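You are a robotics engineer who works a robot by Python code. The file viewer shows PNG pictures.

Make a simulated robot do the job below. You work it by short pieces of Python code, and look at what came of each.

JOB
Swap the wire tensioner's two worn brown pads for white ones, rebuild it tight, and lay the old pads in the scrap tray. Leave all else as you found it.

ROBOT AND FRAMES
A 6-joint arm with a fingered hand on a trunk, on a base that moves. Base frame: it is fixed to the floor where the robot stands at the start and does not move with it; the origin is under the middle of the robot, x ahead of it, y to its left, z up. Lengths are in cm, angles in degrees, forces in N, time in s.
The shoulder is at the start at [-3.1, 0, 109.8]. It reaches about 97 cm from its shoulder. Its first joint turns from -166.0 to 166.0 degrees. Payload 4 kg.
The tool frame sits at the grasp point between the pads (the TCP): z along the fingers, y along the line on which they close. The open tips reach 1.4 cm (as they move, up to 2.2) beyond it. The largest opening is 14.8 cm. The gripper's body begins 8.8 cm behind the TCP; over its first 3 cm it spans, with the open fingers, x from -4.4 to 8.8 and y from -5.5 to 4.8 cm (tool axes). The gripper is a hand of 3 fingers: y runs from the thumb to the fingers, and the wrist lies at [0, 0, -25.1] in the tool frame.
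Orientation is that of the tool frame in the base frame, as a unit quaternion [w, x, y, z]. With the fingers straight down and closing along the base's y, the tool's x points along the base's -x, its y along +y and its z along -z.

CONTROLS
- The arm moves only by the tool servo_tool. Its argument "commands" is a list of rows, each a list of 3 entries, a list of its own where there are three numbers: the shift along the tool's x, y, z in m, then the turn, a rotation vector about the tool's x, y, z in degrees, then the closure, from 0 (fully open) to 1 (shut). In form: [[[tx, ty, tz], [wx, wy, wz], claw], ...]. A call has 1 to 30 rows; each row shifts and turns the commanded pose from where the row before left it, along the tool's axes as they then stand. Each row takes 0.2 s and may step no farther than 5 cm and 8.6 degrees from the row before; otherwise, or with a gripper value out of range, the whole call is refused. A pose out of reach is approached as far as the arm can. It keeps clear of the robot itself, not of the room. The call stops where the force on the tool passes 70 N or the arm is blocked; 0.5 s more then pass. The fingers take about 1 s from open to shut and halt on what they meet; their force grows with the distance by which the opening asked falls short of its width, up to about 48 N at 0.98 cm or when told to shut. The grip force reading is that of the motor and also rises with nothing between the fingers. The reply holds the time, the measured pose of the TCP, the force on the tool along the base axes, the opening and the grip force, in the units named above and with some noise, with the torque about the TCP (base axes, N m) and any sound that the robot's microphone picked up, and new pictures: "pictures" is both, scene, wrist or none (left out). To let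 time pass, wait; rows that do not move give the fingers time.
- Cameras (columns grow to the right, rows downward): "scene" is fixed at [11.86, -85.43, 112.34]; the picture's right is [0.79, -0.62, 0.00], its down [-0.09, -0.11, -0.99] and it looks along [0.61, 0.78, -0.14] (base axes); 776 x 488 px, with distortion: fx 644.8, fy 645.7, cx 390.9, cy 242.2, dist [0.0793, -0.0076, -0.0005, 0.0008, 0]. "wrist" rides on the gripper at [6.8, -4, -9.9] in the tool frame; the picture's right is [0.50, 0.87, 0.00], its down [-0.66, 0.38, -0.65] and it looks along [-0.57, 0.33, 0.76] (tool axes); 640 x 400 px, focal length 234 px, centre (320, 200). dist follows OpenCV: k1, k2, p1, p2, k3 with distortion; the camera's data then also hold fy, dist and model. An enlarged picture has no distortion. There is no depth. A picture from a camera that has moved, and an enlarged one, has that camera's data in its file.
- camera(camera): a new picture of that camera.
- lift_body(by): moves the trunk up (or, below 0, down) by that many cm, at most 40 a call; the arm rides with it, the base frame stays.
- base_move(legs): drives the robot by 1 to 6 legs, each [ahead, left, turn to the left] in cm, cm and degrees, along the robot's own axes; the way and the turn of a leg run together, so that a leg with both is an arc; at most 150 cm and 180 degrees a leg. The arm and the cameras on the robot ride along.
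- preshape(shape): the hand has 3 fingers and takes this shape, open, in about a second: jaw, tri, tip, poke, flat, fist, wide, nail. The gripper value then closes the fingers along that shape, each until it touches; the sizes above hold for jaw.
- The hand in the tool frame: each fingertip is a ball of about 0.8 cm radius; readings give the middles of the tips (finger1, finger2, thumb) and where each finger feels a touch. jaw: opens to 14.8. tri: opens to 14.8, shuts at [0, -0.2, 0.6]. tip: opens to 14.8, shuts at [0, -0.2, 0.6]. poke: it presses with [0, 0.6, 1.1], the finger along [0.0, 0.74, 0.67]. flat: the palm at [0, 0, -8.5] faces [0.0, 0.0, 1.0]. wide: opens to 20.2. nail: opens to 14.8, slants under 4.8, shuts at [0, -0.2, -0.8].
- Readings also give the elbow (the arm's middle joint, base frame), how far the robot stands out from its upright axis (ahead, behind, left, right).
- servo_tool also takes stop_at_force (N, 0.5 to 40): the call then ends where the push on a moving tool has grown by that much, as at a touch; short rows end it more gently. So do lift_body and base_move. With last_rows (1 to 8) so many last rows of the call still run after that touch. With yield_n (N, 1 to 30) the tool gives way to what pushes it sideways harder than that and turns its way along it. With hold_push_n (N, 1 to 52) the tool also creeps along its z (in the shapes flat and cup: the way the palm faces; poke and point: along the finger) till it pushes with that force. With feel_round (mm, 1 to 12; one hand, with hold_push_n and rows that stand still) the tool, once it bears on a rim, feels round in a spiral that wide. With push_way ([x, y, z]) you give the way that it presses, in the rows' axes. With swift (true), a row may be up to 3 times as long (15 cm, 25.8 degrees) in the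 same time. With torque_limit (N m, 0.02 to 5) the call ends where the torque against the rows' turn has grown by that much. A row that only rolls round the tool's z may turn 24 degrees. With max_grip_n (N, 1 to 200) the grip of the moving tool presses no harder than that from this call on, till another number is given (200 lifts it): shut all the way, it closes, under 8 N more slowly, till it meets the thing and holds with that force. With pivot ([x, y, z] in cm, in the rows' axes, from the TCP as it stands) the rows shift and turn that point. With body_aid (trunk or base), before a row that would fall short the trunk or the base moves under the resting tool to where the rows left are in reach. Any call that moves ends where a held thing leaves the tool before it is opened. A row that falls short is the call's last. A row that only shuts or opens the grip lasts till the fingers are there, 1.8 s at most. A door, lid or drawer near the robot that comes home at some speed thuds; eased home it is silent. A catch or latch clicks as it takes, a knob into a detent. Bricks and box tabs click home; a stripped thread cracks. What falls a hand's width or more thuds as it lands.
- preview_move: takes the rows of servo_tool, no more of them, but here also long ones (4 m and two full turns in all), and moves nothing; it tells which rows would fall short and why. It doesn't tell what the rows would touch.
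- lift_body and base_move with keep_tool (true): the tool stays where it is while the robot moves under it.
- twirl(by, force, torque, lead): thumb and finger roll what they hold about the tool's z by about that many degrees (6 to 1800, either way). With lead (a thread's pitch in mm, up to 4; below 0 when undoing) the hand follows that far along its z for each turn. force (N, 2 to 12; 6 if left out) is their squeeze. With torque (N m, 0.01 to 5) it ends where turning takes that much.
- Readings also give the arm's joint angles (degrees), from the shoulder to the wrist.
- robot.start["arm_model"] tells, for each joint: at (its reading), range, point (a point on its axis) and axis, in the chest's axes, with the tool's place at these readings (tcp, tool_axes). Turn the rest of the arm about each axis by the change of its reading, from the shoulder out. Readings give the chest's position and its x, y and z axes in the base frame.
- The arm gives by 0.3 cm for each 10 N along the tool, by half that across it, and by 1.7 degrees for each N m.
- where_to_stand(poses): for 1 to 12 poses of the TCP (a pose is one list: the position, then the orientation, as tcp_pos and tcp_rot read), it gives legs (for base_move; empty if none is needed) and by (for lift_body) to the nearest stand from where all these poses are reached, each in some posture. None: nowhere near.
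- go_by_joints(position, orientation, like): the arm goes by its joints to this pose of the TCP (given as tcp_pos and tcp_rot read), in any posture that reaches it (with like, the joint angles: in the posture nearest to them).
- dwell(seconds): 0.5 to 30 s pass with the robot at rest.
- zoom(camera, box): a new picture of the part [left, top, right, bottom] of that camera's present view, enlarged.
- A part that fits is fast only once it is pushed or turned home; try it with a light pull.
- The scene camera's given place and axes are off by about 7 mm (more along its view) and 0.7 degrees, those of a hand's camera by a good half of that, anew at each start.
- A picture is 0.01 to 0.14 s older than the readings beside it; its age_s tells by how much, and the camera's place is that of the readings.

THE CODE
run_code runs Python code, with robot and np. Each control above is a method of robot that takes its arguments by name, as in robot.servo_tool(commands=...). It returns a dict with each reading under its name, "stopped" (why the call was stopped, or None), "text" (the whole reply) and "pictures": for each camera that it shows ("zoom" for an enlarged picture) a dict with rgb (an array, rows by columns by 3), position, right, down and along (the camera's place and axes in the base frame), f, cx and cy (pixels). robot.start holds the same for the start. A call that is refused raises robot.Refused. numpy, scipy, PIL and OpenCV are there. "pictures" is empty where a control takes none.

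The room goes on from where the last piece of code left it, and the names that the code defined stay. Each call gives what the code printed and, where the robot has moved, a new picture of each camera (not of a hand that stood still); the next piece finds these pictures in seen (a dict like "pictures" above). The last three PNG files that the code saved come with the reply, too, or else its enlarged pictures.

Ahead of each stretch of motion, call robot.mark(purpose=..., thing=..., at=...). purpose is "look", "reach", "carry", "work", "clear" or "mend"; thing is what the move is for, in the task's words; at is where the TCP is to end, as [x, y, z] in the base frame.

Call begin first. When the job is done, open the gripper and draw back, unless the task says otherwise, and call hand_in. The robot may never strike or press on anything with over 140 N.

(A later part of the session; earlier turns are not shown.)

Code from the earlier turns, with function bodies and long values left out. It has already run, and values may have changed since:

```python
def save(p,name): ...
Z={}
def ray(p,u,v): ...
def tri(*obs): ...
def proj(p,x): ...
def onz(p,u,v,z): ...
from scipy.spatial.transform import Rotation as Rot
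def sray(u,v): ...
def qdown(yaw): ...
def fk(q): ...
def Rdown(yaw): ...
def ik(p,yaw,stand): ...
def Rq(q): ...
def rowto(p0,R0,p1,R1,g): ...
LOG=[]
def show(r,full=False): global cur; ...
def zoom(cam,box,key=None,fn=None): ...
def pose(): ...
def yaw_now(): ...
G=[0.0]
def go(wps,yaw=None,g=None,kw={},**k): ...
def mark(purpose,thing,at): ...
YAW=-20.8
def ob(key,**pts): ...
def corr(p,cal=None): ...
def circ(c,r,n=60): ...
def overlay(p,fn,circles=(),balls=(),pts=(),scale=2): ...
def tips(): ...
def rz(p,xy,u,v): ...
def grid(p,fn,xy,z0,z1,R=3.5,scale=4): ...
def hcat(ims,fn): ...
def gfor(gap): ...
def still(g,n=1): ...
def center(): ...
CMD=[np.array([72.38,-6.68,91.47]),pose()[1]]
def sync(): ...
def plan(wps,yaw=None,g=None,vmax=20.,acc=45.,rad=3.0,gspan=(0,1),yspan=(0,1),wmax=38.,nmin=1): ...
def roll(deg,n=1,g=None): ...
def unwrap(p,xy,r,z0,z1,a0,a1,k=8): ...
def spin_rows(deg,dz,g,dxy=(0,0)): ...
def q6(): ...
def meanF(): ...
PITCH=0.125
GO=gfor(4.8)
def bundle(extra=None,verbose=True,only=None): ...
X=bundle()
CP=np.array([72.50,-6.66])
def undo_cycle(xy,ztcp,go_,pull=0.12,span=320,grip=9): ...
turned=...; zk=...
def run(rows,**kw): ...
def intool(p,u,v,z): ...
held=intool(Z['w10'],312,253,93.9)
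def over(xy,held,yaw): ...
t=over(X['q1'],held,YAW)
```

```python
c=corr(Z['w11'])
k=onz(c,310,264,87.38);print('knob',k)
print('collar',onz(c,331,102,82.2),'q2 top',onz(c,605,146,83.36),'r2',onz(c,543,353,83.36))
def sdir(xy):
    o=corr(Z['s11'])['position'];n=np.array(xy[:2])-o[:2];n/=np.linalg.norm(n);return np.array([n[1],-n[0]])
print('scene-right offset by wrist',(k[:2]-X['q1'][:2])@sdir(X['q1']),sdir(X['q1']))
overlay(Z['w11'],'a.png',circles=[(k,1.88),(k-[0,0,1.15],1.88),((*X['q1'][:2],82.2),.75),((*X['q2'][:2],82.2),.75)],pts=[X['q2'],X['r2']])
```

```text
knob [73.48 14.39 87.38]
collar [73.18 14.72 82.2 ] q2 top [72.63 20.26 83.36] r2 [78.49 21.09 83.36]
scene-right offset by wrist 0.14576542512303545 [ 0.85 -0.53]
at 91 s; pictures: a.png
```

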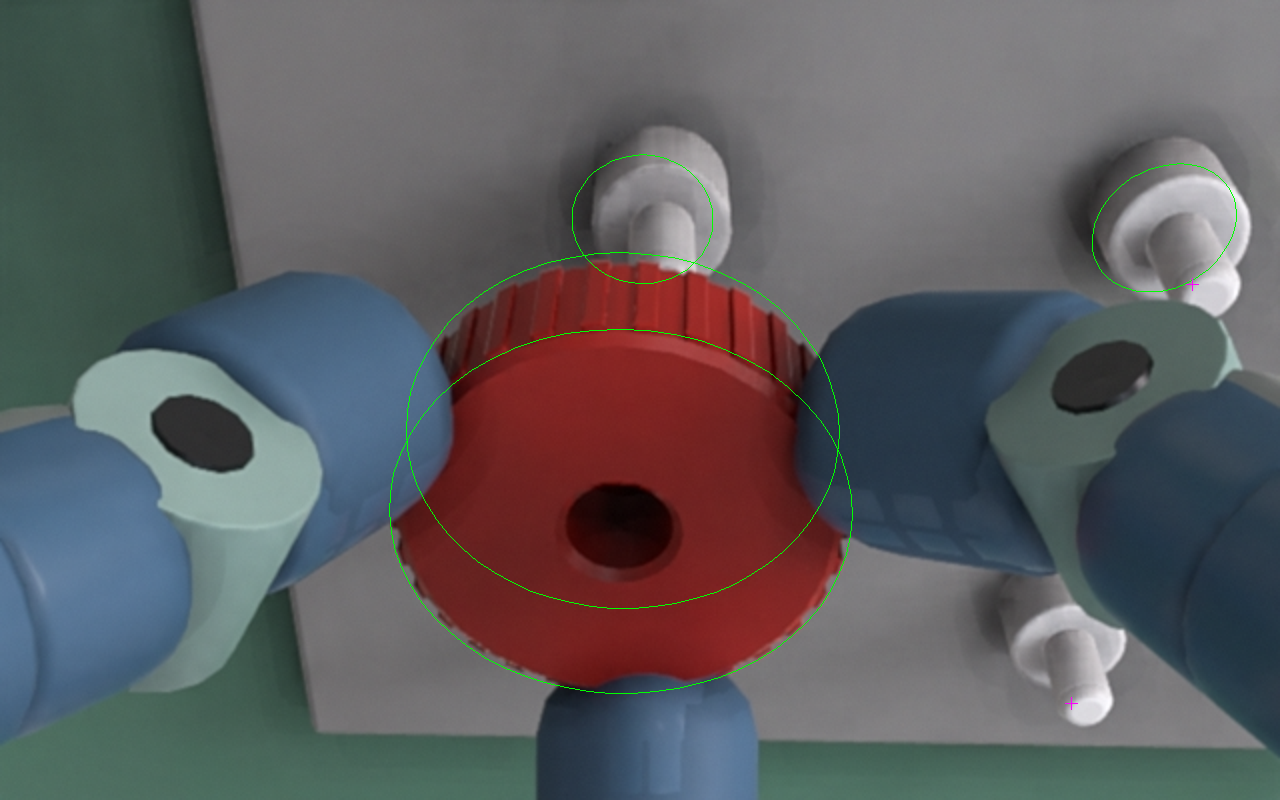

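```python
t=CMD[0][:2]+[-0.04,0.35]
mark('carry','red knob',[*t,84.0])
go([[*t,86.2],[*t,83.7]],None,kw=dict(stop_at_force=3),vmax=4,rad=.8)
zoom('scene',[260,260,389,341],'s12')
hcat([grid(Z['s12'],None,X['q1'],80.5,89,R=3)],'b.png')
```

```text
t 93.4 p [73.65, 14.76, 84.0] rpy [  0.29  -0.3  -20.4 ] F [-0.9, 0.0, -0.3] T [-0.01, 0.0, 0.02] gap 3.4 gf 7.1 stop stopped in row 6: the force on the tool changed by as much as was asked; the commanded pose now lies on the row's line, as far along as the tool got
    fingertips: [[1.96, 1.21, 0.46], [-1.78, 1.13, 0.6], [0.0, -2.5, 0.51]]
    touch: [[1.54, 0.79, 0.59], [-1.4, 0.89, 0.58], [0.1, -1.98, 0.71]]
    joints allow a turn about the tool's z of: [200.0, -130.0]
    stopped in row 6: the force on the tool changed by as much as was asked; the commanded pose now lies on the row's line, as far along as the tool got
at 93 s; pictures: scene, wrist, b.png
```

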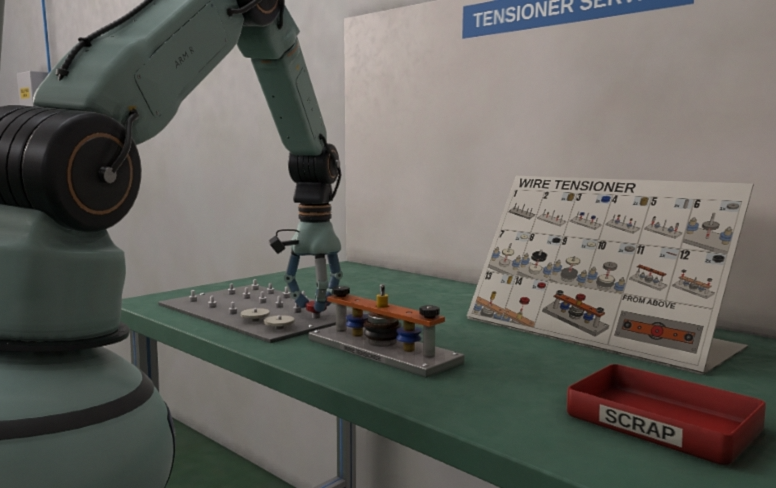

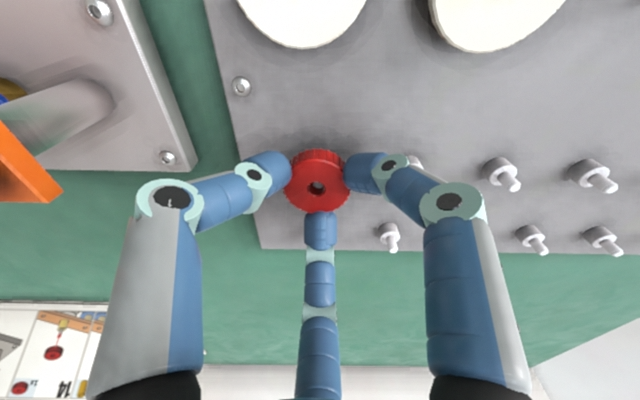

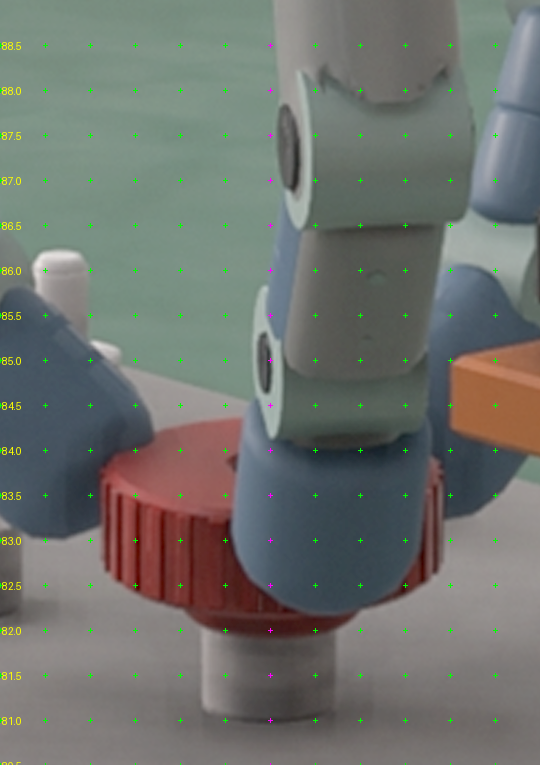

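```python
CMD[1]=Rdown(YAW);CMD[0][:2]=t
def run(rows,**kw):
    r=robot.servo_tool(commands=rows,**kw); G[0]=rows[-1][2]; show(r)
    path=[(CMD[0].copy(),CMD[1])]
    for t_,w,g in rows:
        p,R=path[-1];path.append((p+R.apply(np.array(t_)*100),R*Rot.from_rotvec(np.radians(w))))
    pm,Rm=pose()
    if 'hold_push_n' in kw or 'yield_n' in kw:
        CMD[0]=pm; CMD[1]=path[-1][1] if not r['stopped'] and 'yield_n' not in kw else Rdown(yaw_now())
    elif r['stopped']:
        import re
        m=re.search(r'row (\d+)',r['stopped']);n=int(m.group(1)) if m else len(rows)
        best=None
        for i in range(max(0,n-4),min(n,len(rows))):
            for s in np.linspace(0,1,41):
                p=path[i][0]*(1-s)+path[i+1][0]*s;R=path[i][1]*Rot.from_rotvec(s*np.radians(rows[i][1]))
                e=np.linalg.norm(p-pm)+5*(R*Rm.inv()).magnitude()
                if best is None or e<best[0]:best=(e,p,R)
        CMD[0],CMD[1]=best[1],best[2]
        print('    meas-cmd',pm-CMD[0])
    else:
        CMD[0],CMD[1]=path[-1];print('    meas-cmd',pm-CMD[0])
    return r
PARK={'knob':(np.array([73.43,14.70]),83.8)}
mark('clear','red knob',[*t,88])
run(still(gfor(5.0)))
zoom('wrist',[240,130,400,230],'w13')
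mark('reach','yellow sleeve',[*CP,89.1])
go([[*t,93.3],[*CP,93.8],[*CP,89.1]],YAW,gfor(3.2),rad=[5,2.5],gspan=(.25,.7))
zoom('wrist',[240,130,400,230],'w14','a.png')
zoom('scene',[320,255,449,336],'s14')
hcat([grid(Z['s14'],None,X['red'],86,93,R=3.5)],'b.png')
```

```text
t 94.4 p [73.71, 14.76, 84.05] rpy [  0.29  -0.3  -20.4 ] F [0.3, 0.2, 0.3] T [0.0, 0.02, 0.02] gap 5.17 gf 0.0 stop None
    mean force: [0.07, 0.27, 0.05]
    fingertips: [[2.86, 1.71, 0.61], [-2.87, 1.65, 0.57], [-0.03, -3.3, 0.57]]
    joints allow a turn about the tool's z of: [200.0, -130.0]
    meas-cmd [ 0.06 -0.17  0.05]
t 96.9 p [72.41, -6.77, 89.03] rpy [  0.04  -0.23 -20.51] F [0.6, -0.1, 0.3] T [-0.01, -0.01, 0.01] gap 3.31 gf 0.1 stop None
    fingertips: [[2.09, 1.17, 0.61], [-2.09, 1.2, 0.65], [0.01, -2.35, 0.65]]
    joints allow a turn about the tool's z of: [230.0, -110.0]
    meas-cmd [-0.09 -0.11 -0.07]
at 97 s; pictures: scene, wrist, a.png, b.png
```

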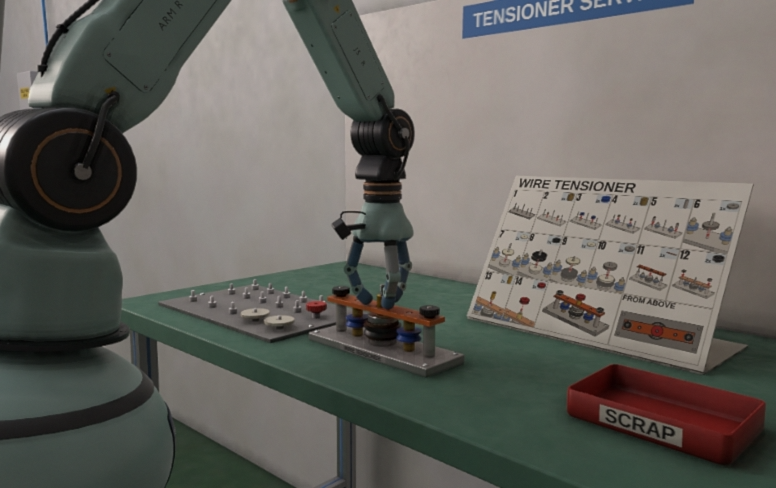

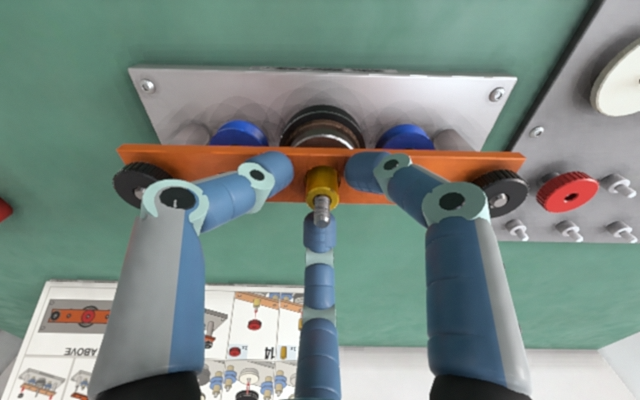

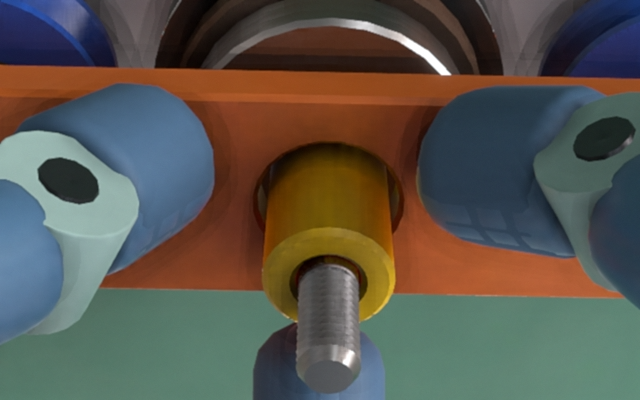

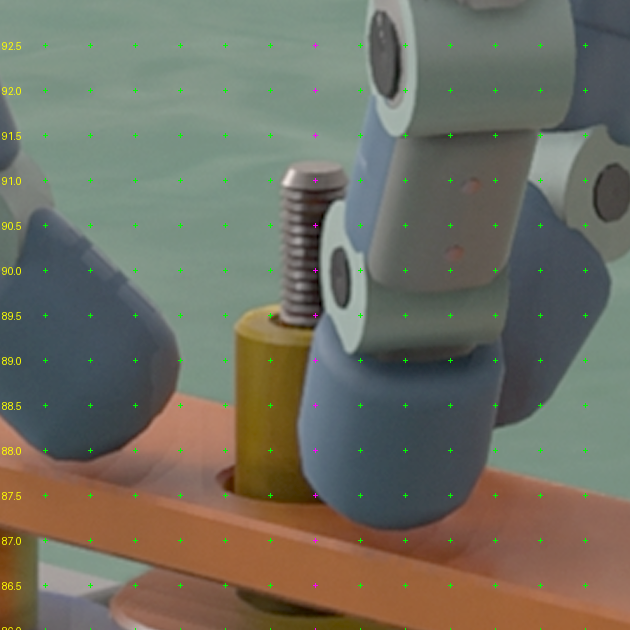

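```python
run(plan([[72.57,-6.55,89.15]],None,nmin=1)+still(1.0),max_grip_n=9)
zoom('wrist',[240,130,400,230],'w15')
t=np.array([72.63,20.24])+[0.05,0.1]
mark('carry','yellow sleeve',[*t,85.0])
go([[72.57,-6.55,95.0]],None,vmax=7,acc=20)
zoom('wrist',[240,130,400,230],'w16','a.png')
zoom('scene',[320,225,449,306],'s16')
hcat([grid(Z['s16'],None,X['red'],89,97,R=3.5)],'b.png')
```

```text
t 98.8 p [72.61, -6.74, 89.04] rpy [ -0.07  -0.25 -20.51] F [-0.8, -1.8, 0.2] T [0.0, -0.01, 0.01] gap 1.24 gf 8.9 stop None
    fingertips: [[1.26, 0.73, 0.47], [-1.33, 0.63, 0.57], [0.04, -1.27, 0.58]]
    touch: [[0.79, 0.63, 0.48], [-0.75, 0.49, 0.53], [-0.03, -0.67, 0.61]]
    joints allow a turn about the tool's z of: [230.0, -110.0]
    meas-cmd [ 0.04 -0.19 -0.11]
t 100.5 p [72.66, -6.38, 94.99] rpy [  0.04  -0.23 -20.51] F [0.2, 0.4, -0.2] T [-0.02, 0.0, 0.02] gap 1.28 gf 8.7 stop None
    fingertips: [[1.34, 0.77, 0.58], [-1.33, 0.63, 0.57], [0.04, -1.27, 0.58]]
    touch: [[0.82, 0.65, 0.49], [-0.83, 0.45, 0.46], [0.11, -0.61, 0.52]]
    joints allow a turn about the tool's z of: [230.0, -110.0]
    meas-cmd [ 0.09  0.17 -0.01]
at 100 s; pictures: scene, wrist, a.png, b.png
```

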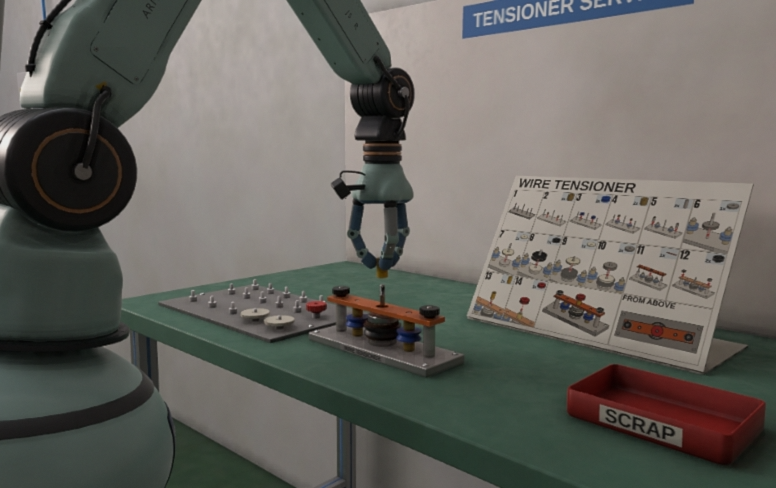

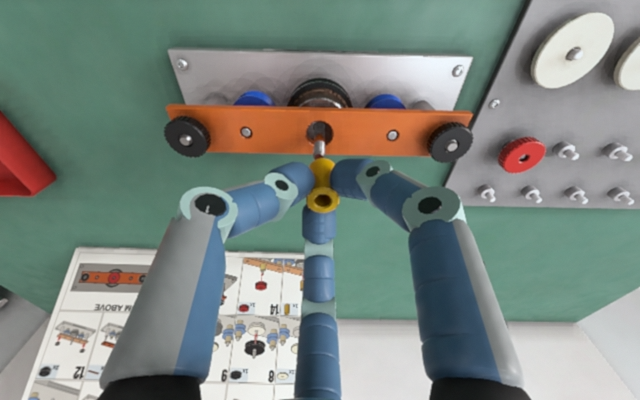

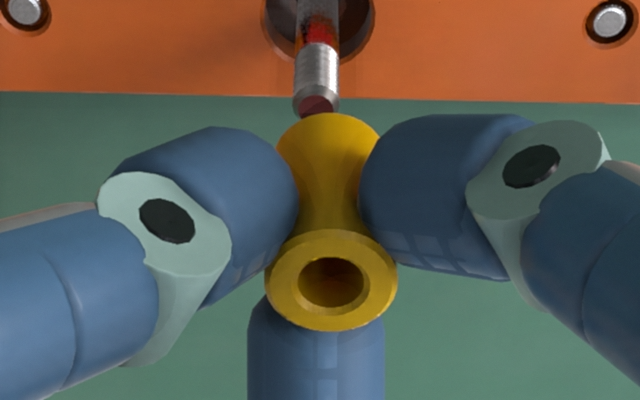

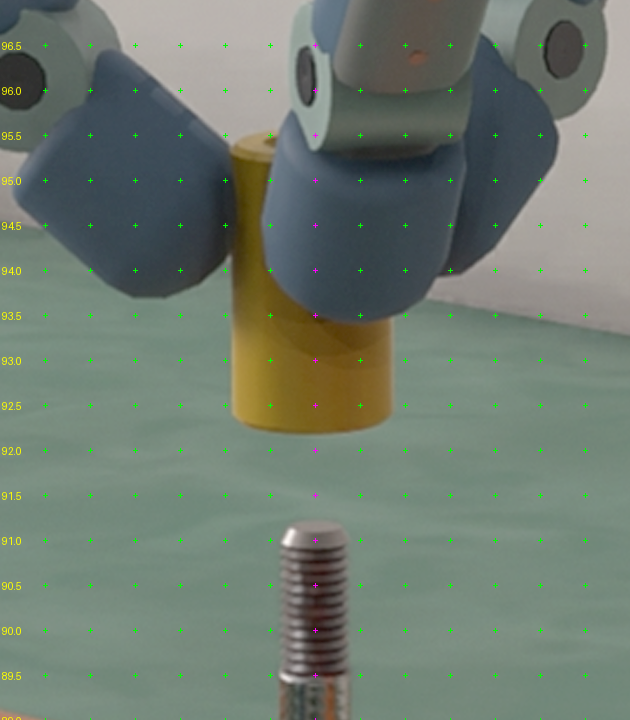

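```python
held=intool(Z['w16'],332,281,95.45);print(held)
t=over([72.60,20.22],held,YAW)
go([[*t,94.5],[*t,87.4]],YAW,rad=[6])
zoom('wrist',[240,110,400,210],'w17','a.png')
zoom('scene',[240,250,369,331],'s17')
hcat([grid(Z['s17'],None,X['q2'],80.5,89,R=3)],'b.png')
```

```text
[ 0.15 -0.1  -0.46]
t 103.2 p [72.74, 19.95, 87.53] rpy [ -0.07  -0.25 -20.51] F [-0.5, 0.0, -1.4] T [0.0, -0.03, 0.0] gap 1.21 gf 9.0 stop None
    fingertips: [[1.34, 0.77, 0.58], [-1.32, 0.85, 0.58], [0.03, -1.13, 0.63]]
    touch: [[0.86, 0.68, 0.67], [-0.79, 0.6, 0.56], [0.15, -0.6, 0.62]]
    joints allow a turn about the tool's z of: [200.0, -140.0]
    meas-cmd [-0.04 -0.31  0.13]
at 103 s; pictures: scene, wrist, a.png, b.png
```

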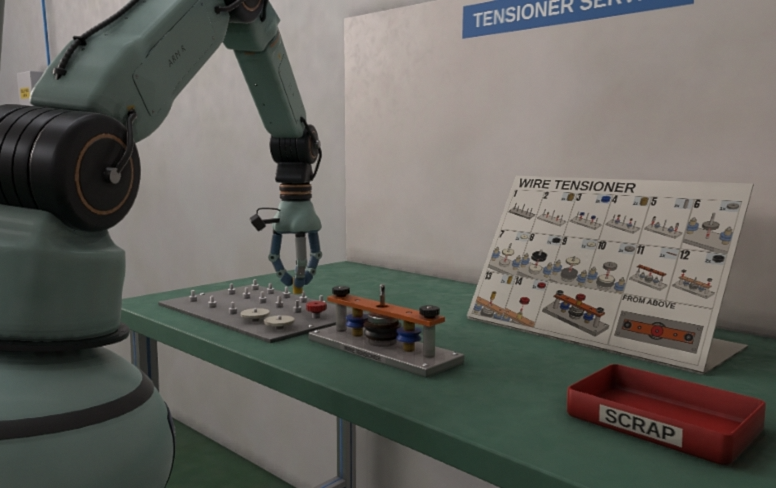

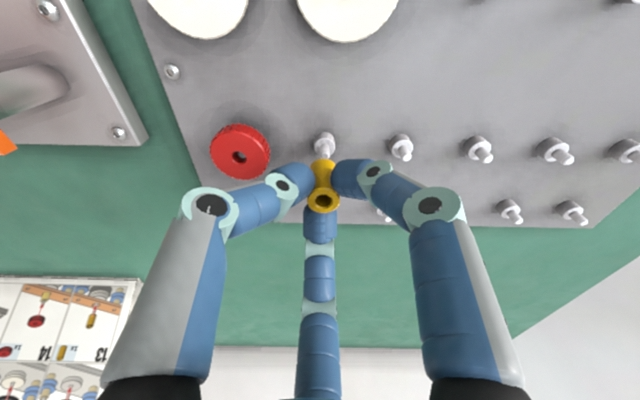

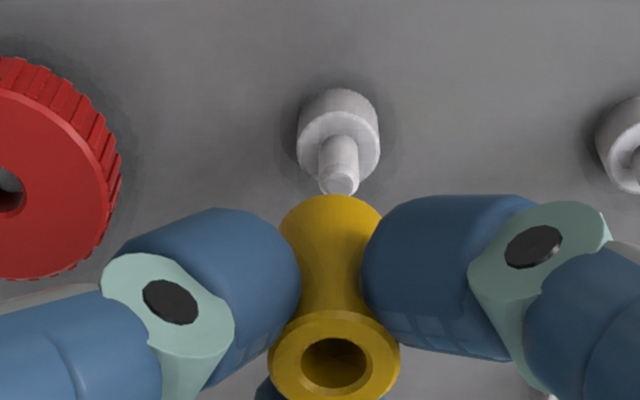

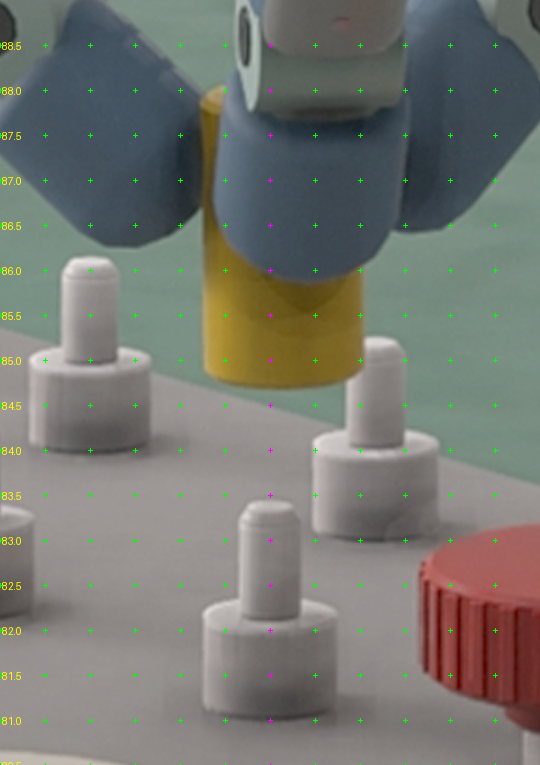

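```python
def align(key,part,peg,scene_off=None):
    c=corr(Z[key]);a=onz(c,*part)[:2];b=onz(c,*peg)[:2];d=a-b
    s=sdir(b);rt=c['right'][:2]/np.linalg.norm(c['right'][:2])
    print('part',a,'peg',b,'offset',d,'scene-right',round(float(d@s),2))
    if scene_off is not None:
        fw=np.array([rt[1],-rt[0]])
        A=np.array([rt/.03,fw/.12,s/.04]);y=np.array([d@rt/.03,d@fw/.12,scene_off/.04])
        d=np.linalg.lstsq(A,y,rcond=None)[0];print('fused',d)
    return d
d=align('w17',(335,363,87.95),(339,183,83.36),0.16)
t=CMD[0][:2]-d
mark('carry','yellow sleeve',[*t,84.8])
go([[*t,86.5],[*t,84.4]],None,kw=dict(stop_at_force=3),vmax=4,rad=.6)
zoom('scene',[240,260,369,341],'s18')
hcat([grid(Z['s18'],None,X['q2'],80.5,89,R=3)],'b.png')
```

```text
part [72.67 20.17] peg [72.63 20.26] offset [ 0.04 -0.09] scene-right 0.08
fused [ 0.12 -0.08]
t 105.2 p [72.47, 19.97, 84.72] rpy [ -0.05  -0.36 -20.51] F [0.3, -1.0, 0.5] T [-0.01, 0.01, 0.0] gap 1.21 gf 9.1 stop stopped in row 5: the force on the tool changed by as much as was asked; the commanded pose now lies on the row's line, as far along as the tool got
    fingertips: [[1.31, 0.82, 0.51], [-1.32, 0.85, 0.58], [-0.03, -1.19, 0.64]]
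    touch: [[0.79, 0.65, 0.47], [-0.79, 0.57, 0.53], [-0.06, -0.58, 0.66]]
    joints allow a turn about the tool's z of: [200.0, -140.0]
    stopped in row 5: the force on the tool changed by as much as was asked; the commanded pose now lies on the row's line, as far along as the tool got
    meas-cmd [-0.18 -0.37 -0.  ]
at 105 s; pictures: scene, wrist, b.png
```

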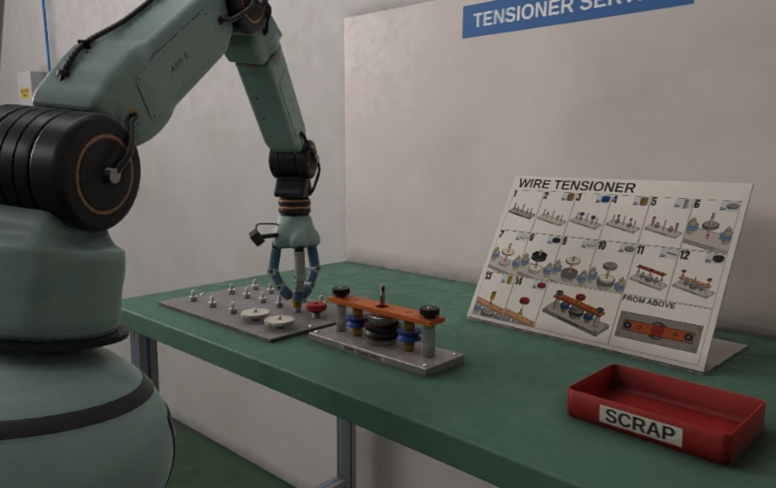

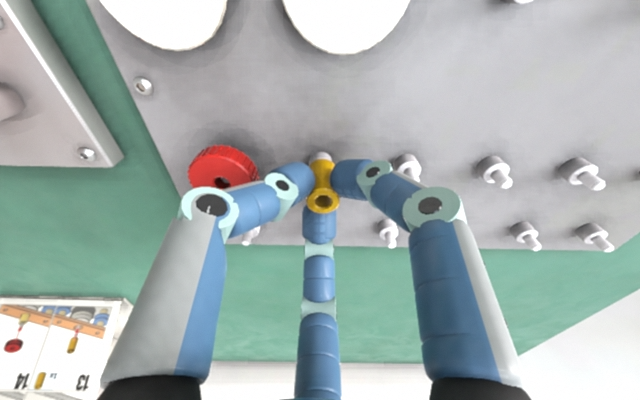

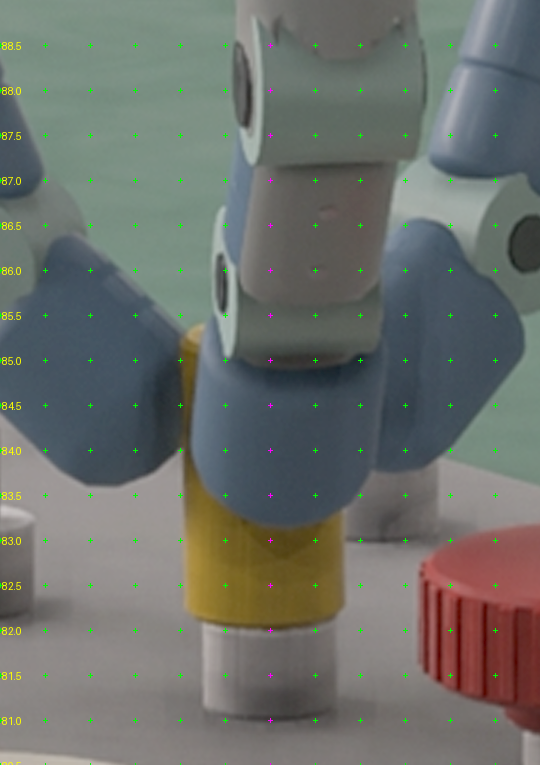

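```python
for l in LOG[2:]:
    if 'joint angles' not in l: continue
    Cc=np.array(l['chest axes']).T
    tq,Rq_=fk(l['joint angles'])
    pf=np.array([23.95,-11.95,110.3])+np.array([[0.988,0.0059,-0.1542],[-0.006,1.0,0.0],[0.1542,0.0009,0.988]]).T@tq
    print(l['time'],l['tcp_pos'],np.array(l['tcp_pos'])-pf,l['chest position'],l['robot x, y, heading'],l['joint angles'])
```

```text
5.3 [71.74, -6.87, 96.06] [-0.01 -0.05 -0.2 ] [23.93, -11.99, 110.32] [29.92, -11.72, 0.4] [-6.4, 13.8, 0.0, 112.1, -1.2, 45.3, -61.9]
6.6 [72.35, -6.71, 91.49] [ 0.08 -0.1   0.11] [23.93, -11.99, 110.32] [29.92, -11.72, 0.4] [-6.5, 19.5, 0.0, 112.9, -1.4, 38.9, -61.0]
8.9 [72.37, -6.71, 90.79] [ 0.06 -0.1   0.01] [23.92, -11.98, 110.32] [29.92, -11.72, 0.4] [-6.6, 20.3, 0.0, 112.8, -1.8, 38.4, -61.0]
9.9 [72.3, -6.69, 90.74] [-0.22  0.07 -0.05] [23.89, -11.95, 110.31] [29.92, -11.72, 0.4] [-6.3, 20.5, 0.0, 112.4, -1.5, 38.6, -61.6]
10.6 [72.32, -6.65, 90.74] [-0.16  0.03 -0.01] [23.84, -11.81, 110.23] [29.92, -11.73, 0.4] [-6.5, 20.6, 0.0, 112.3, -1.8, 38.8, -63.9]
11.2 [72.34, -6.67, 90.75] [-0.23  0.06 -0.04] [23.85, -11.83, 110.23] [29.92, -11.73, 0.4] [-6.2, 20.6, 0.0, 112.2, -1.1, 38.8, -67.8]
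11.7 [72.34, -6.69, 90.75] [-0.15  0.04  0.04] [23.85, -11.82, 110.23] [29.92, -11.72, 0.4] [-6.4, 20.6, 0.0, 112.4, -1.7, 38.6, -70.1]
12.4 [72.26, -6.67, 90.77] [-0.1   0.02 -0.05] [23.95, -11.86, 110.29] [29.93, -11.73, 0.4] [-6.5, 20.2, 0.0, 112.9, -1.8, 38.2, -69.8]
43.5 [72.62, -6.59, 90.91] [-0.05  0.07 -0.08] [23.92, -11.85, 110.29] [29.92, -11.72, 0.4] [-6.5, 20.3, 0.0, 112.3, -1.8, 38.6, -70.1]
44.5 [72.45, -6.51, 91.01] [-0.01  0.09 -0.05] [23.94, -11.84, 110.28] [29.92, -11.72, 0.4] [-6.6, 20.0, 0.0, 112.7, -1.8, 38.5, -70.0]
46.2 [72.37, -6.87, 91.17] [-0.13 -0.1   0.04] [23.98, -11.89, 110.29] [29.93, -11.73, 0.4] [-6.4, 19.8, 0.0, 112.9, -1.8, 38.2, -160.6]
47.8 [72.32, -6.82, 91.19] [-0.18 -0.08  0.06] [23.92, -11.85, 110.29] [29.92, -11.72, 0.4] [-6.4, 19.8, 0.0, 112.9, -1.7, 38.2, -160.7]
52.7 [72.42, -6.62, 91.11] [ 0.02 -0.01 -0.03] [23.94, -11.87, 110.29] [29.93, -11.73, 0.4] [-6.6, 19.8, 0.0, 112.9, -1.8, 38.4, 160.6]
56.4 [72.4, -6.52, 91.17] [-0.05  0.21 -0.05] [23.93, -11.82, 110.28] [29.92, -11.72, 0.4] [-6.3, 19.8, 0.0, 112.7, -1.3, 38.7, -160.9]
62.1 [72.39, -6.69, 91.12] [-0.11  0.11 -0.05] [23.94, -11.85, 110.28] [29.93, -11.72, 0.4] [-6.2, 19.8, 0.0, 112.8, -1.3, 38.4, 160.0]
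65.9 [72.45, -6.73, 91.26] [-0.11  0.01 -0.12] [23.93, -11.84, 110.28] [29.92, -11.72, 0.4] [-6.3, 19.6, 0.0, 112.7, -1.4, 38.6, -159.9]
71.8 [72.62, -6.72, 91.29] [-0.06  0.04 -0.06] [23.93, -11.85, 110.29] [29.93, -11.73, 0.4] [-6.3, 19.9, 0.0, 112.2, -1.5, 39.1, 160.2]
75.5 [72.43, -6.73, 91.45] [-0.07  0.03 -0.09] [23.95, -11.86, 110.28] [29.92, -11.72, 0.4] [-6.3, 19.5, 0.0, 112.5, -1.4, 39.2, -160.2]
81.6 [72.43, -6.69, 91.46] [-0.12  0.01 -0.09] [23.93, -11.84, 110.28] [29.92, -11.72, 0.4] [-6.4, 19.6, 0.0, 112.3, -1.5, 39.4, 160.3]
85.4 [72.41, -6.57, 91.62] [-0.1   0.11 -0.13] [23.96, -11.82, 110.29] [29.92, -11.72, 0.4] [-6.5, 19.3, 0.0, 112.4, -1.7, 39.5, -159.9]
86.7 [72.42, -6.43, 93.9] [-0.06  0.15  0.03] [23.91, -11.85, 110.29] [29.92, -11.73, 0.4] [-6.7, 17.1, 0.0, 111.6, -1.7, 42.6, -159.6]
91.1 [73.7, 14.63, 87.58] [-0.07  0.17 -0.11] [23.92, -11.85, 110.29] [29.92, -11.72, 0.4] [-29.6, 33.2, 0.0, 96.5, -6.6, 42.3, -35.0]
93.4 [73.65, 14.76, 84.0] [-0.05  0.02 -0.09] [23.92, -11.85, 110.28] [29.92, -11.73, 0.4] [-29.6, 37.1, 0.0, 96.4, -7.1, 38.6, -34.3]
94.4 [73.71, 14.76, 84.05] [0.01 0.01 0.05] [23.92, -11.85, 110.29] [29.92, -11.72, 0.4] [-29.6, 37.2, 0.0, 96.4, -7.1, 38.5, -34.3]
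96.9 [72.41, -6.77, 89.03] [-0.11  0.07  0.02] [23.92, -11.86, 110.28] [29.92, -11.72, 0.4] [-6.2, 22.3, 0.0, 113.2, -1.7, 35.6, -61.7]
98.8 [72.61, -6.74, 89.04] [-0.08  0.02 -0.05] [23.91, -11.86, 110.28] [29.92, -11.73, 0.4] [-6.3, 22.3, 0.0, 113.0, -1.8, 35.6, -61.4]
100.5 [72.66, -6.38, 94.99] [-0.07  0.17  0.07] [23.92, -11.85, 110.29] [29.93, -11.72, 0.4] [-6.7, 16.2, 0.0, 110.9, -1.6, 43.9, -61.4]
103.2 [72.74, 19.95, 87.53] [-0.03  0.    0.  ] [23.92, -11.86, 110.29] [29.92, -11.72, 0.4] [-35.1, 36.4, 0.0, 91.2, -7.4, 45.2, -29.2]
105.2 [72.47, 19.97, 84.72] [-0.24 -0.19 -0.09] [23.92, -11.87, 110.28] [29.92, -11.72, 0.4] [-35.1, 39.2, 0.0, 91.2, -7.9, 42.4, -28.5]
at 105 s; pictures: none, as the robot has not moved
```

```python
PARK['sleeve']=(np.array([72.55,20.10]),84.85)
CMD[0]=CMD[0]+[-0.05,-0.1,0]
t=CMD[0][:2].copy()
mark('clear','yellow sleeve',[*t,89])
run(still(gfor(2.8)))
NL=np.array([71.11,2.92]);NR=np.array([73.89,-16.22])
mark('reach','left black nut',[*NL,89.0])
go([[*t,92.5],[*NL,93],[*NL,89.05]],YAW-90,gfor(4.3),rad=[4,2.5],gspan=(.2,.7),yspan=(.08,.95),wmax=41)
zoom('wrist',[240,130,400,230],'w19','a.png')
zoom('scene',[280,255,409,336],'s19')
hcat([grid(Z['s19'],None,NL,86,93,R=3.5)],'b.png')
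print(q6())
```

```text
t 106.2 p [72.46, 20.01, 84.67] rpy [  0.04  -0.23 -20.51] F [-0.3, 0.0, 0.7] T [0.07, 0.02, 0.02] gap 3.09 gf 0.0 stop None
    mean force: [-0.07, -0.61, 0.84]
    fingertips: [[1.96, 1.03, 0.63], [-1.99, 1.17, 0.46], [0.01, -2.19, 0.48]]
    joints allow a turn about the tool's z of: [200.0, -140.0]
    meas-cmd [-0.14 -0.23 -0.05]
t 110.1 p [71.12, 2.95, 88.87] rpy [   0.13    0.19 -110.68] F [0.1, 0.3, 0.3] T [-0.02, -0.04, -0.02] gap 4.3 gf 0.0 stop None
    fingertips: [[2.58, 1.48, 0.54], [-2.57, 1.53, 0.63], [0.05, -2.94, 0.65]]
    joints allow a turn about the tool's z of: [130.0, -210.0]
    meas-cmd [ 0.01  0.03 -0.18]
43.2
at 110 s; pictures: scene, wrist, a.png, b.png
```

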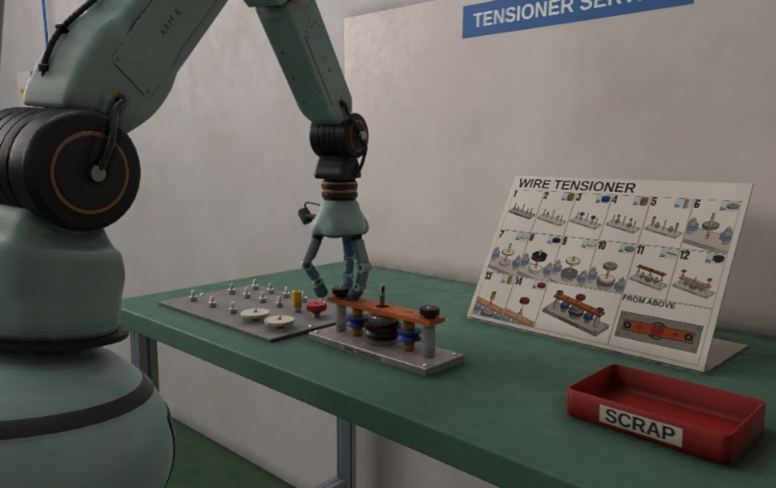

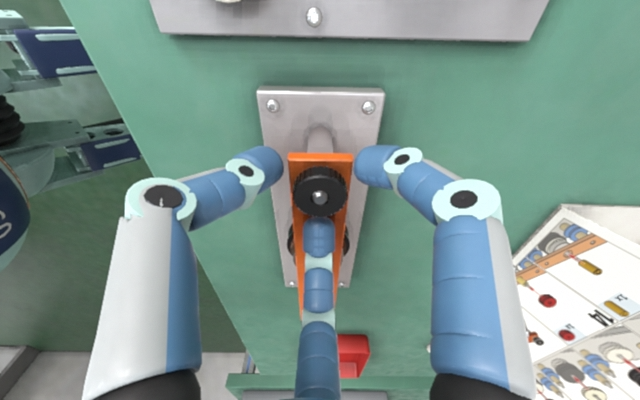

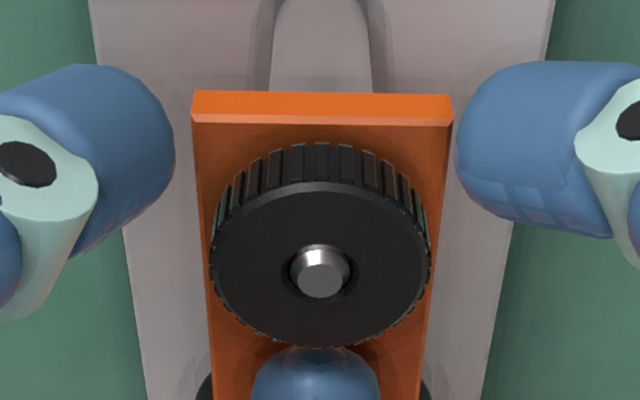

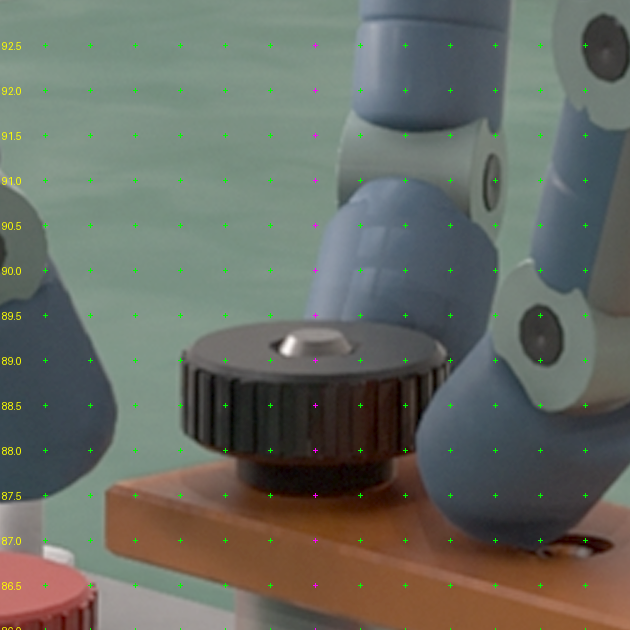

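```python
print(onz(corr(Z['w19']),320,280,89.23),intool(Z['w19'],320,280,89.23))
mark('work','left black nut',[*NL,89.3])
run(plan([[NL[0]+.03,NL[1],89.17]],None,nmin=1)+still(1.0),max_grip_n=12)
zoom('wrist',[240,130,400,230],'w20')
for i in range(2): run(roll(-6))
zoom('wrist',[240,130,400,230],'w21','a.png')
```

```text
[71.13  2.94 89.23] [-0.01  0.01 -0.36]
t 111.7 p [71.13, 2.98, 88.92] rpy [   0.13    0.19 -110.68] F [0.7, 0.9, -0.2] T [0.04, 0.01, -0.03] gap 2.42 gf 8.4 stop None
    fingertips: [[1.74, 0.85, 0.65], [-1.83, 0.97, 0.55], [0.01, -1.92, 0.6]]
    touch: [[1.28, 0.59, 0.65], [-1.23, 0.77, 0.66], [-0.11, -1.27, 0.6]]
    joints allow a turn about the tool's z of: [130.0, -210.0]
    meas-cmd [-0.01  0.06 -0.25]
t 112.4 p [71.16, 3.05, 88.89] rpy [  -0.11    0.23 -104.63] F [-0.3, 2.8, -0.3] T [0.05, 0.02, -0.02] gap 2.41 gf 11.1 stop None
    fingertips: [[1.74, 0.85, 0.65], [-1.83, 1.04, 0.53], [0.01, -1.92, 0.6]]
    touch: [[1.18, 0.76, 0.59], [-1.29, 0.73, 0.49], [-0.15, -1.48, 0.58]]
    joints allow a turn about the tool's z of: [130.0, -210.0]
    meas-cmd [ 0.02  0.13 -0.28]
t 113.0 p [71.15, 3.08, 88.86] rpy [  0.14   0.34 -98.76] F [0.2, 0.8, 0.9] T [0.01, 0.04, -0.07] gap 2.45 gf 8.4 stop None
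    fingertips: [[1.72, 1.02, 0.58], [-1.83, 1.04, 0.53], [0.0, -1.88, 0.52]]
    touch: [[1.21, 0.68, 0.58], [-1.27, 0.69, 0.47], [-0.09, -1.44, 0.48]]
    joints allow a turn about the tool's z of: [140.0, -200.0]
    meas-cmd [ 0.01  0.16 -0.31]
at 113 s; pictures: scene, wrist, a.png
```

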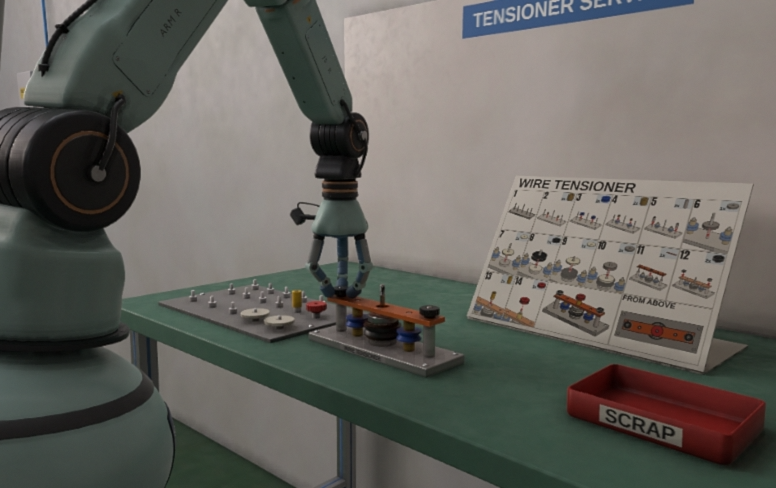

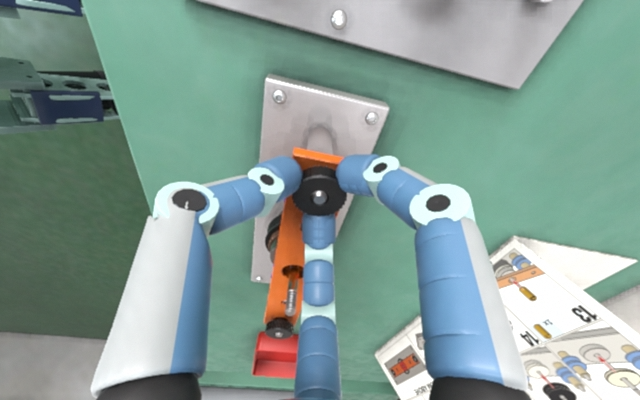

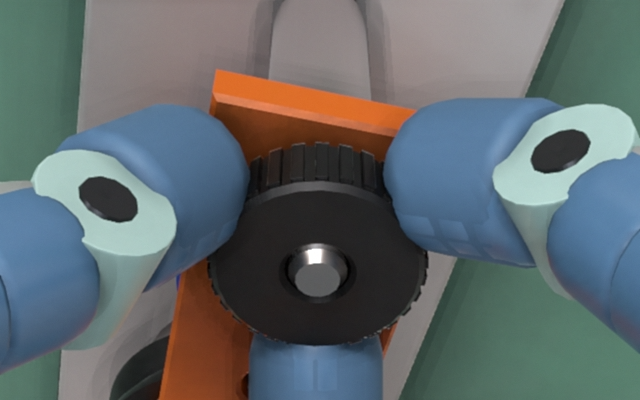

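```python
a=q6()+160; zk=89.12
run(spin_rows(-a,a/360*PITCH,1.0),max_grip_n=9); turned=12+a; zk+=turned/360*PITCH
GO=gfor(4.0)
for i in range(6):
    mark('work','left black nut',[*NL,zk+.3])
    a,rise=undo_cycle(NL+[0.03,0.02],zk,GO,pull=0.2 if turned>800 else 0.03); turned+=a; zk+=rise
    print('==',turned,zk,meanF())
    if turned>1150 and meanF()[2]>-0.9: break
zoom('scene',[280,255,409,336],'s22')
hcat([grid(Z['s22'],None,NL,86,93,R=3.5)],'b.png')
```

```text
t 115.5 p [71.2, 3.0, 88.92] rpy [ 0.    0.16 92.59] F [0.1, -0.8, 0.3] T [-0.01, -0.03, -0.04] gap 2.62 gf 6.1 stop None
    fingertips: [[1.68, 0.97, 0.61], [-1.83, 1.04, 0.53], [-0.02, -2.05, 0.56]]
    touch: [[1.18, 0.75, 0.61], [-1.36, 0.72, 0.5], [-0.1, -1.34, 0.47]]
    joints allow a turn about the tool's z of: [330.0, -10.0]
    meas-cmd [ 0.06  0.08 -0.32]
t 121.3 p [71.17, 3.05, 88.89] rpy [  0.06   0.15 132.46] F [0.0, 0.2, -0.5] T [-0.01, 0.01, 0.02] gap 2.39 gf 8.9 stop None
    fingertips: [[1.7, 0.91, 0.6], [-1.71, 1.05, 0.64], [-0.01, -2.03, 0.62]]
    touch: [[1.13, 0.73, 0.63], [-1.27, 0.55, 0.6], [-0.11, -1.49, 0.65]]
    joints allow a turn about the tool's z of: [10.0, -330.0]
    meas-cmd [ 0.03  0.11 -0.3 ]
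t 125.0 p [71.18, 2.92, 89.11] rpy [ 0.08 -0.24 92.59] F [-0.6, -0.1, -2.8] T [-0.02, 0.02, 0.0] gap 2.38 gf 8.6 stop None
    mean force: [-1.04, 0.02, -2.04]
    fingertips: [[1.71, 0.99, 0.63], [-1.71, 1.05, 0.64], [-0.01, -2.03, 0.62]]
    touch: [[1.23, 0.71, 0.56], [-1.29, 0.54, 0.67], [-0.09, -1.36, 0.63]]
    joints allow a turn about the tool's z of: [330.0, -10.0]
    meas-cmd [ 0.04 -0.02 -0.22]
== 523.1 89.30163194444444 [-1.04  0.02 -2.04]
t 130.9 p [71.25, 3.1, 89.09] rpy [ -0.05   0.1  131.95] F [0.5, -0.2, -0.3] T [-0.01, 0.0, 0.01] gap 2.48 gf 8.5 stop None
    fingertips: [[1.77, 0.97, 0.49], [-1.72, 0.99, 0.43], [-0.06, -1.86, 0.69]]
    touch: [[1.26, 0.67, 0.5], [-1.31, 0.71, 0.51], [-0.07, -1.41, 0.61]]
    joints allow a turn about the tool's z of: [10.0, -330.0]
    meas-cmd [ 0.11  0.16 -0.21]
t 134.6 p [71.3, 3.07, 89.15] rpy [-0.08  0.08 92.51] F [-0.6, 0.0, 0.8] T [0.02, -0.03, -0.03] gap 2.39 gf 8.9 stop None
    mean force: [-0.4, -0.4, 0.54]
    fingertips: [[1.81, 0.91, 0.6], [-1.72, 0.99, 0.43], [-0.02, -2.02, 0.6]]
    touch: [[1.35, 0.6, 0.61], [-1.2, 0.66, 0.46], [0.16, -1.41, 0.57]]
    joints allow a turn about the tool's z of: [330.0, -10.0]
    meas-cmd [ 0.16  0.13 -0.29]
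== 843.8 89.41298611111111 [-0.4  -0.4   0.54]
t 140.4 p [71.29, 3.09, 89.13] rpy [  0.15  -0.06 132.97] F [0.0, 0.9, 0.3] T [0.05, -0.03, -0.01] gap 2.27 gf 6.3 stop None
    fingertips: [[1.78, 1.09, 0.61], [-1.71, 1.04, 0.53], [0.0, -1.79, 0.62]]
    touch: [[1.35, 0.76, 0.61], [-1.23, 0.71, 0.61], [0.13, -1.25, 0.59]]
    joints allow a turn about the tool's z of: [10.0, -330.0]
    meas-cmd [ 0.15  0.15 -0.28]
t 144.1 p [71.26, 2.95, 89.37] rpy [ 0.08  0.08 92.59] F [1.7, -1.2, -5.6] T [-0.02, 0.0, -0.04] gap 2.16 gf 9.0 stop None
    mean force: [2.1, -1.92, -4.48]
    fingertips: [[1.84, 0.87, 0.62], [-1.72, 0.89, 0.5], [0.02, -1.91, 0.61]]
    touch: [[1.4, 0.7, 0.63], [-1.19, 0.74, 0.48], [0.08, -1.25, 0.6]]
    joints allow a turn about the tool's z of: [330.0, -10.0]
    meas-cmd [ 0.12  0.01 -0.35]
== 1163.4 89.52395833333333 [ 2.1  -1.92 -4.48]
t 150.3 p [71.22, 2.94, 89.34] rpy [ -0.05   0.1  132.46] F [0.6, 1.2, -0.2] T [0.0, -0.01, 0.02] gap 2.32 gf 8.9 stop None
    fingertips: [[1.87, 0.99, 0.57], [-1.72, 0.98, 0.68], [0.02, -1.91, 0.61]]
    touch: [[1.32, 0.79, 0.6], [-1.14, 0.73, 0.68], [0.09, -1.3, 0.61]]
    joints allow a turn about the tool's z of: [10.0, -330.0]
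    meas-cmd [ 0.08  0.   -0.18]
t 154.0 p [71.32, 2.97, 89.66] rpy [ 0.    0.   92.92] F [0.0, 0.4, -0.2] T [0.01, 0.0, -0.01] gap 2.28 gf 8.9 stop None
    mean force: [-0.22, -0.31, -0.05]
    fingertips: [[1.86, 1.01, 0.5], [-1.72, 0.98, 0.68], [-0.02, -1.85, 0.62]]
    touch: [[1.32, 0.8, 0.54], [-1.24, 0.8, 0.56], [0.11, -1.35, 0.65]]
    joints allow a turn about the tool's z of: [330.0, -10.0]
    meas-cmd [ 0.18  0.03 -0.18]
== 1483.6000000000001 89.63513888888887 [-0.22 -0.31 -0.05]
at 154 s; pictures: scene, wrist, b.png
```

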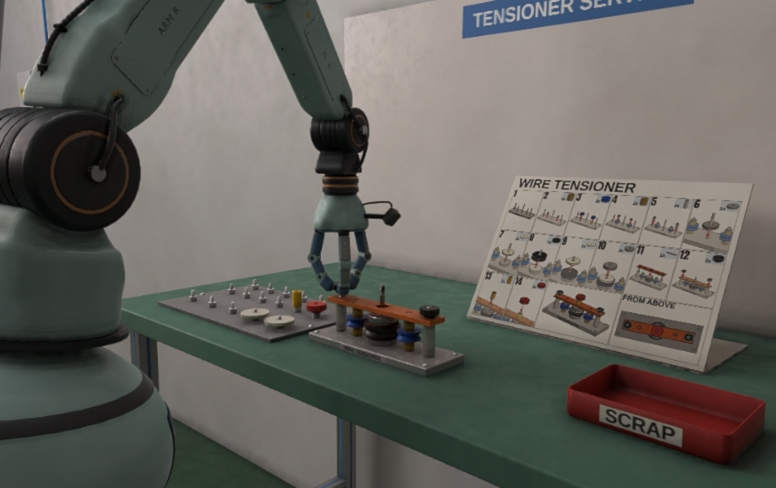

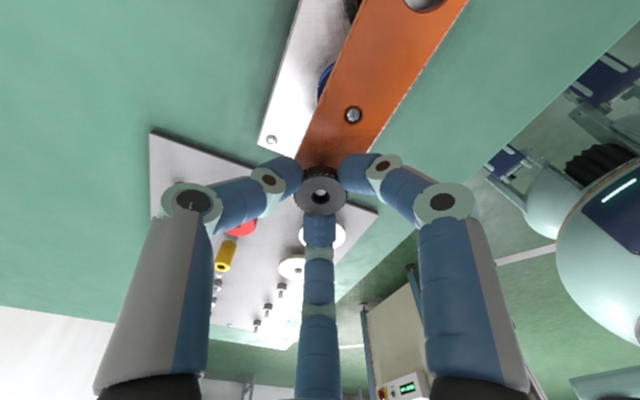

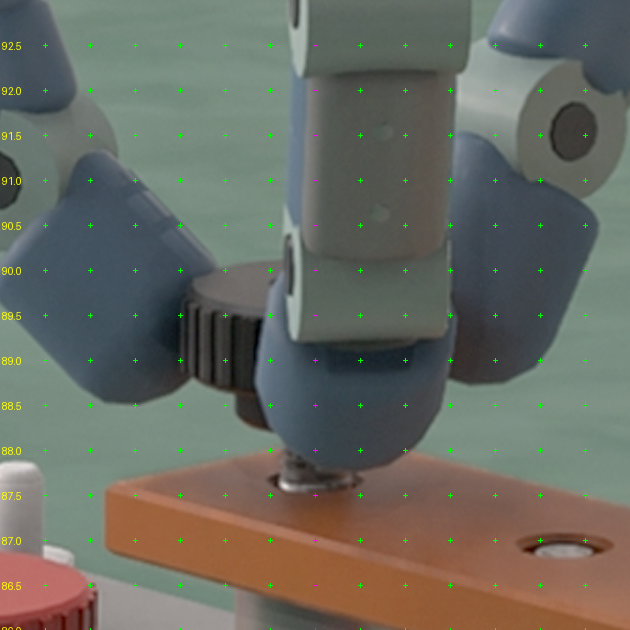

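```python
CMD[0]=CMD[0]+[0.11,0.06,-0.22]
zoom('wrist',[240,130,400,230],'w22')
xy=CMD[0][:2].copy()
mark('carry','left black nut',[71.8,25.7,83.6])
r=go([[*xy,91.2]],None,kw=dict(stop_at_force=5),vmax=4)
if not r['stopped']:
    t=np.array([71.83,25.75])
    go([[*xy,92.5],[*t,92],[*t,86.9]],YAW,rad=[2,4],yspan=(0,.92),wmax=41)
    zoom('wrist',[240,110,400,210],'w23','a.png')
    zoom('scene',[220,245,349,326],'s23')
    hcat([grid(Z['s23'],None,X['q3'],80.5,89,R=3)],'b.png')
```

```text
t 155.2 p [71.1, 2.89, 91.25] rpy [-0.08 -0.08 92.75] F [0.4, -0.1, -1.3] T [0.01, -0.01, 0.0] gap 2.28 gf 8.9 stop None
    fingertips: [[1.86, 1.01, 0.5], [-1.72, 0.98, 0.68], [-0.02, -1.85, 0.62]]
    touch: [[1.27, 0.75, 0.52], [-1.2, 0.77, 0.59], [0.13, -1.33, 0.58]]
    joints allow a turn about the tool's z of: [330.0, -10.0]
    meas-cmd [-0.15 -0.11  0.05]
t 159.6 p [71.85, 25.71, 87.0] rpy [  0.23   0.04 -20.62] F [0.7, 0.2, 0.6] T [-0.01, 0.04, 0.01] gap 2.28 gf 9.6 stop None
    fingertips: [[1.86, 1.01, 0.5], [-1.72, 0.98, 0.68], [-0.02, -1.85, 0.62]]
    touch: [[1.21, 0.93, 0.55], [-1.07, 0.8, 0.63], [0.0, -1.32, 0.56]]
    joints allow a turn about the tool's z of: [190.0, -140.0]
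    meas-cmd [ 0.02 -0.04  0.1 ]
at 160 s; pictures: scene, wrist, a.png, b.png
```

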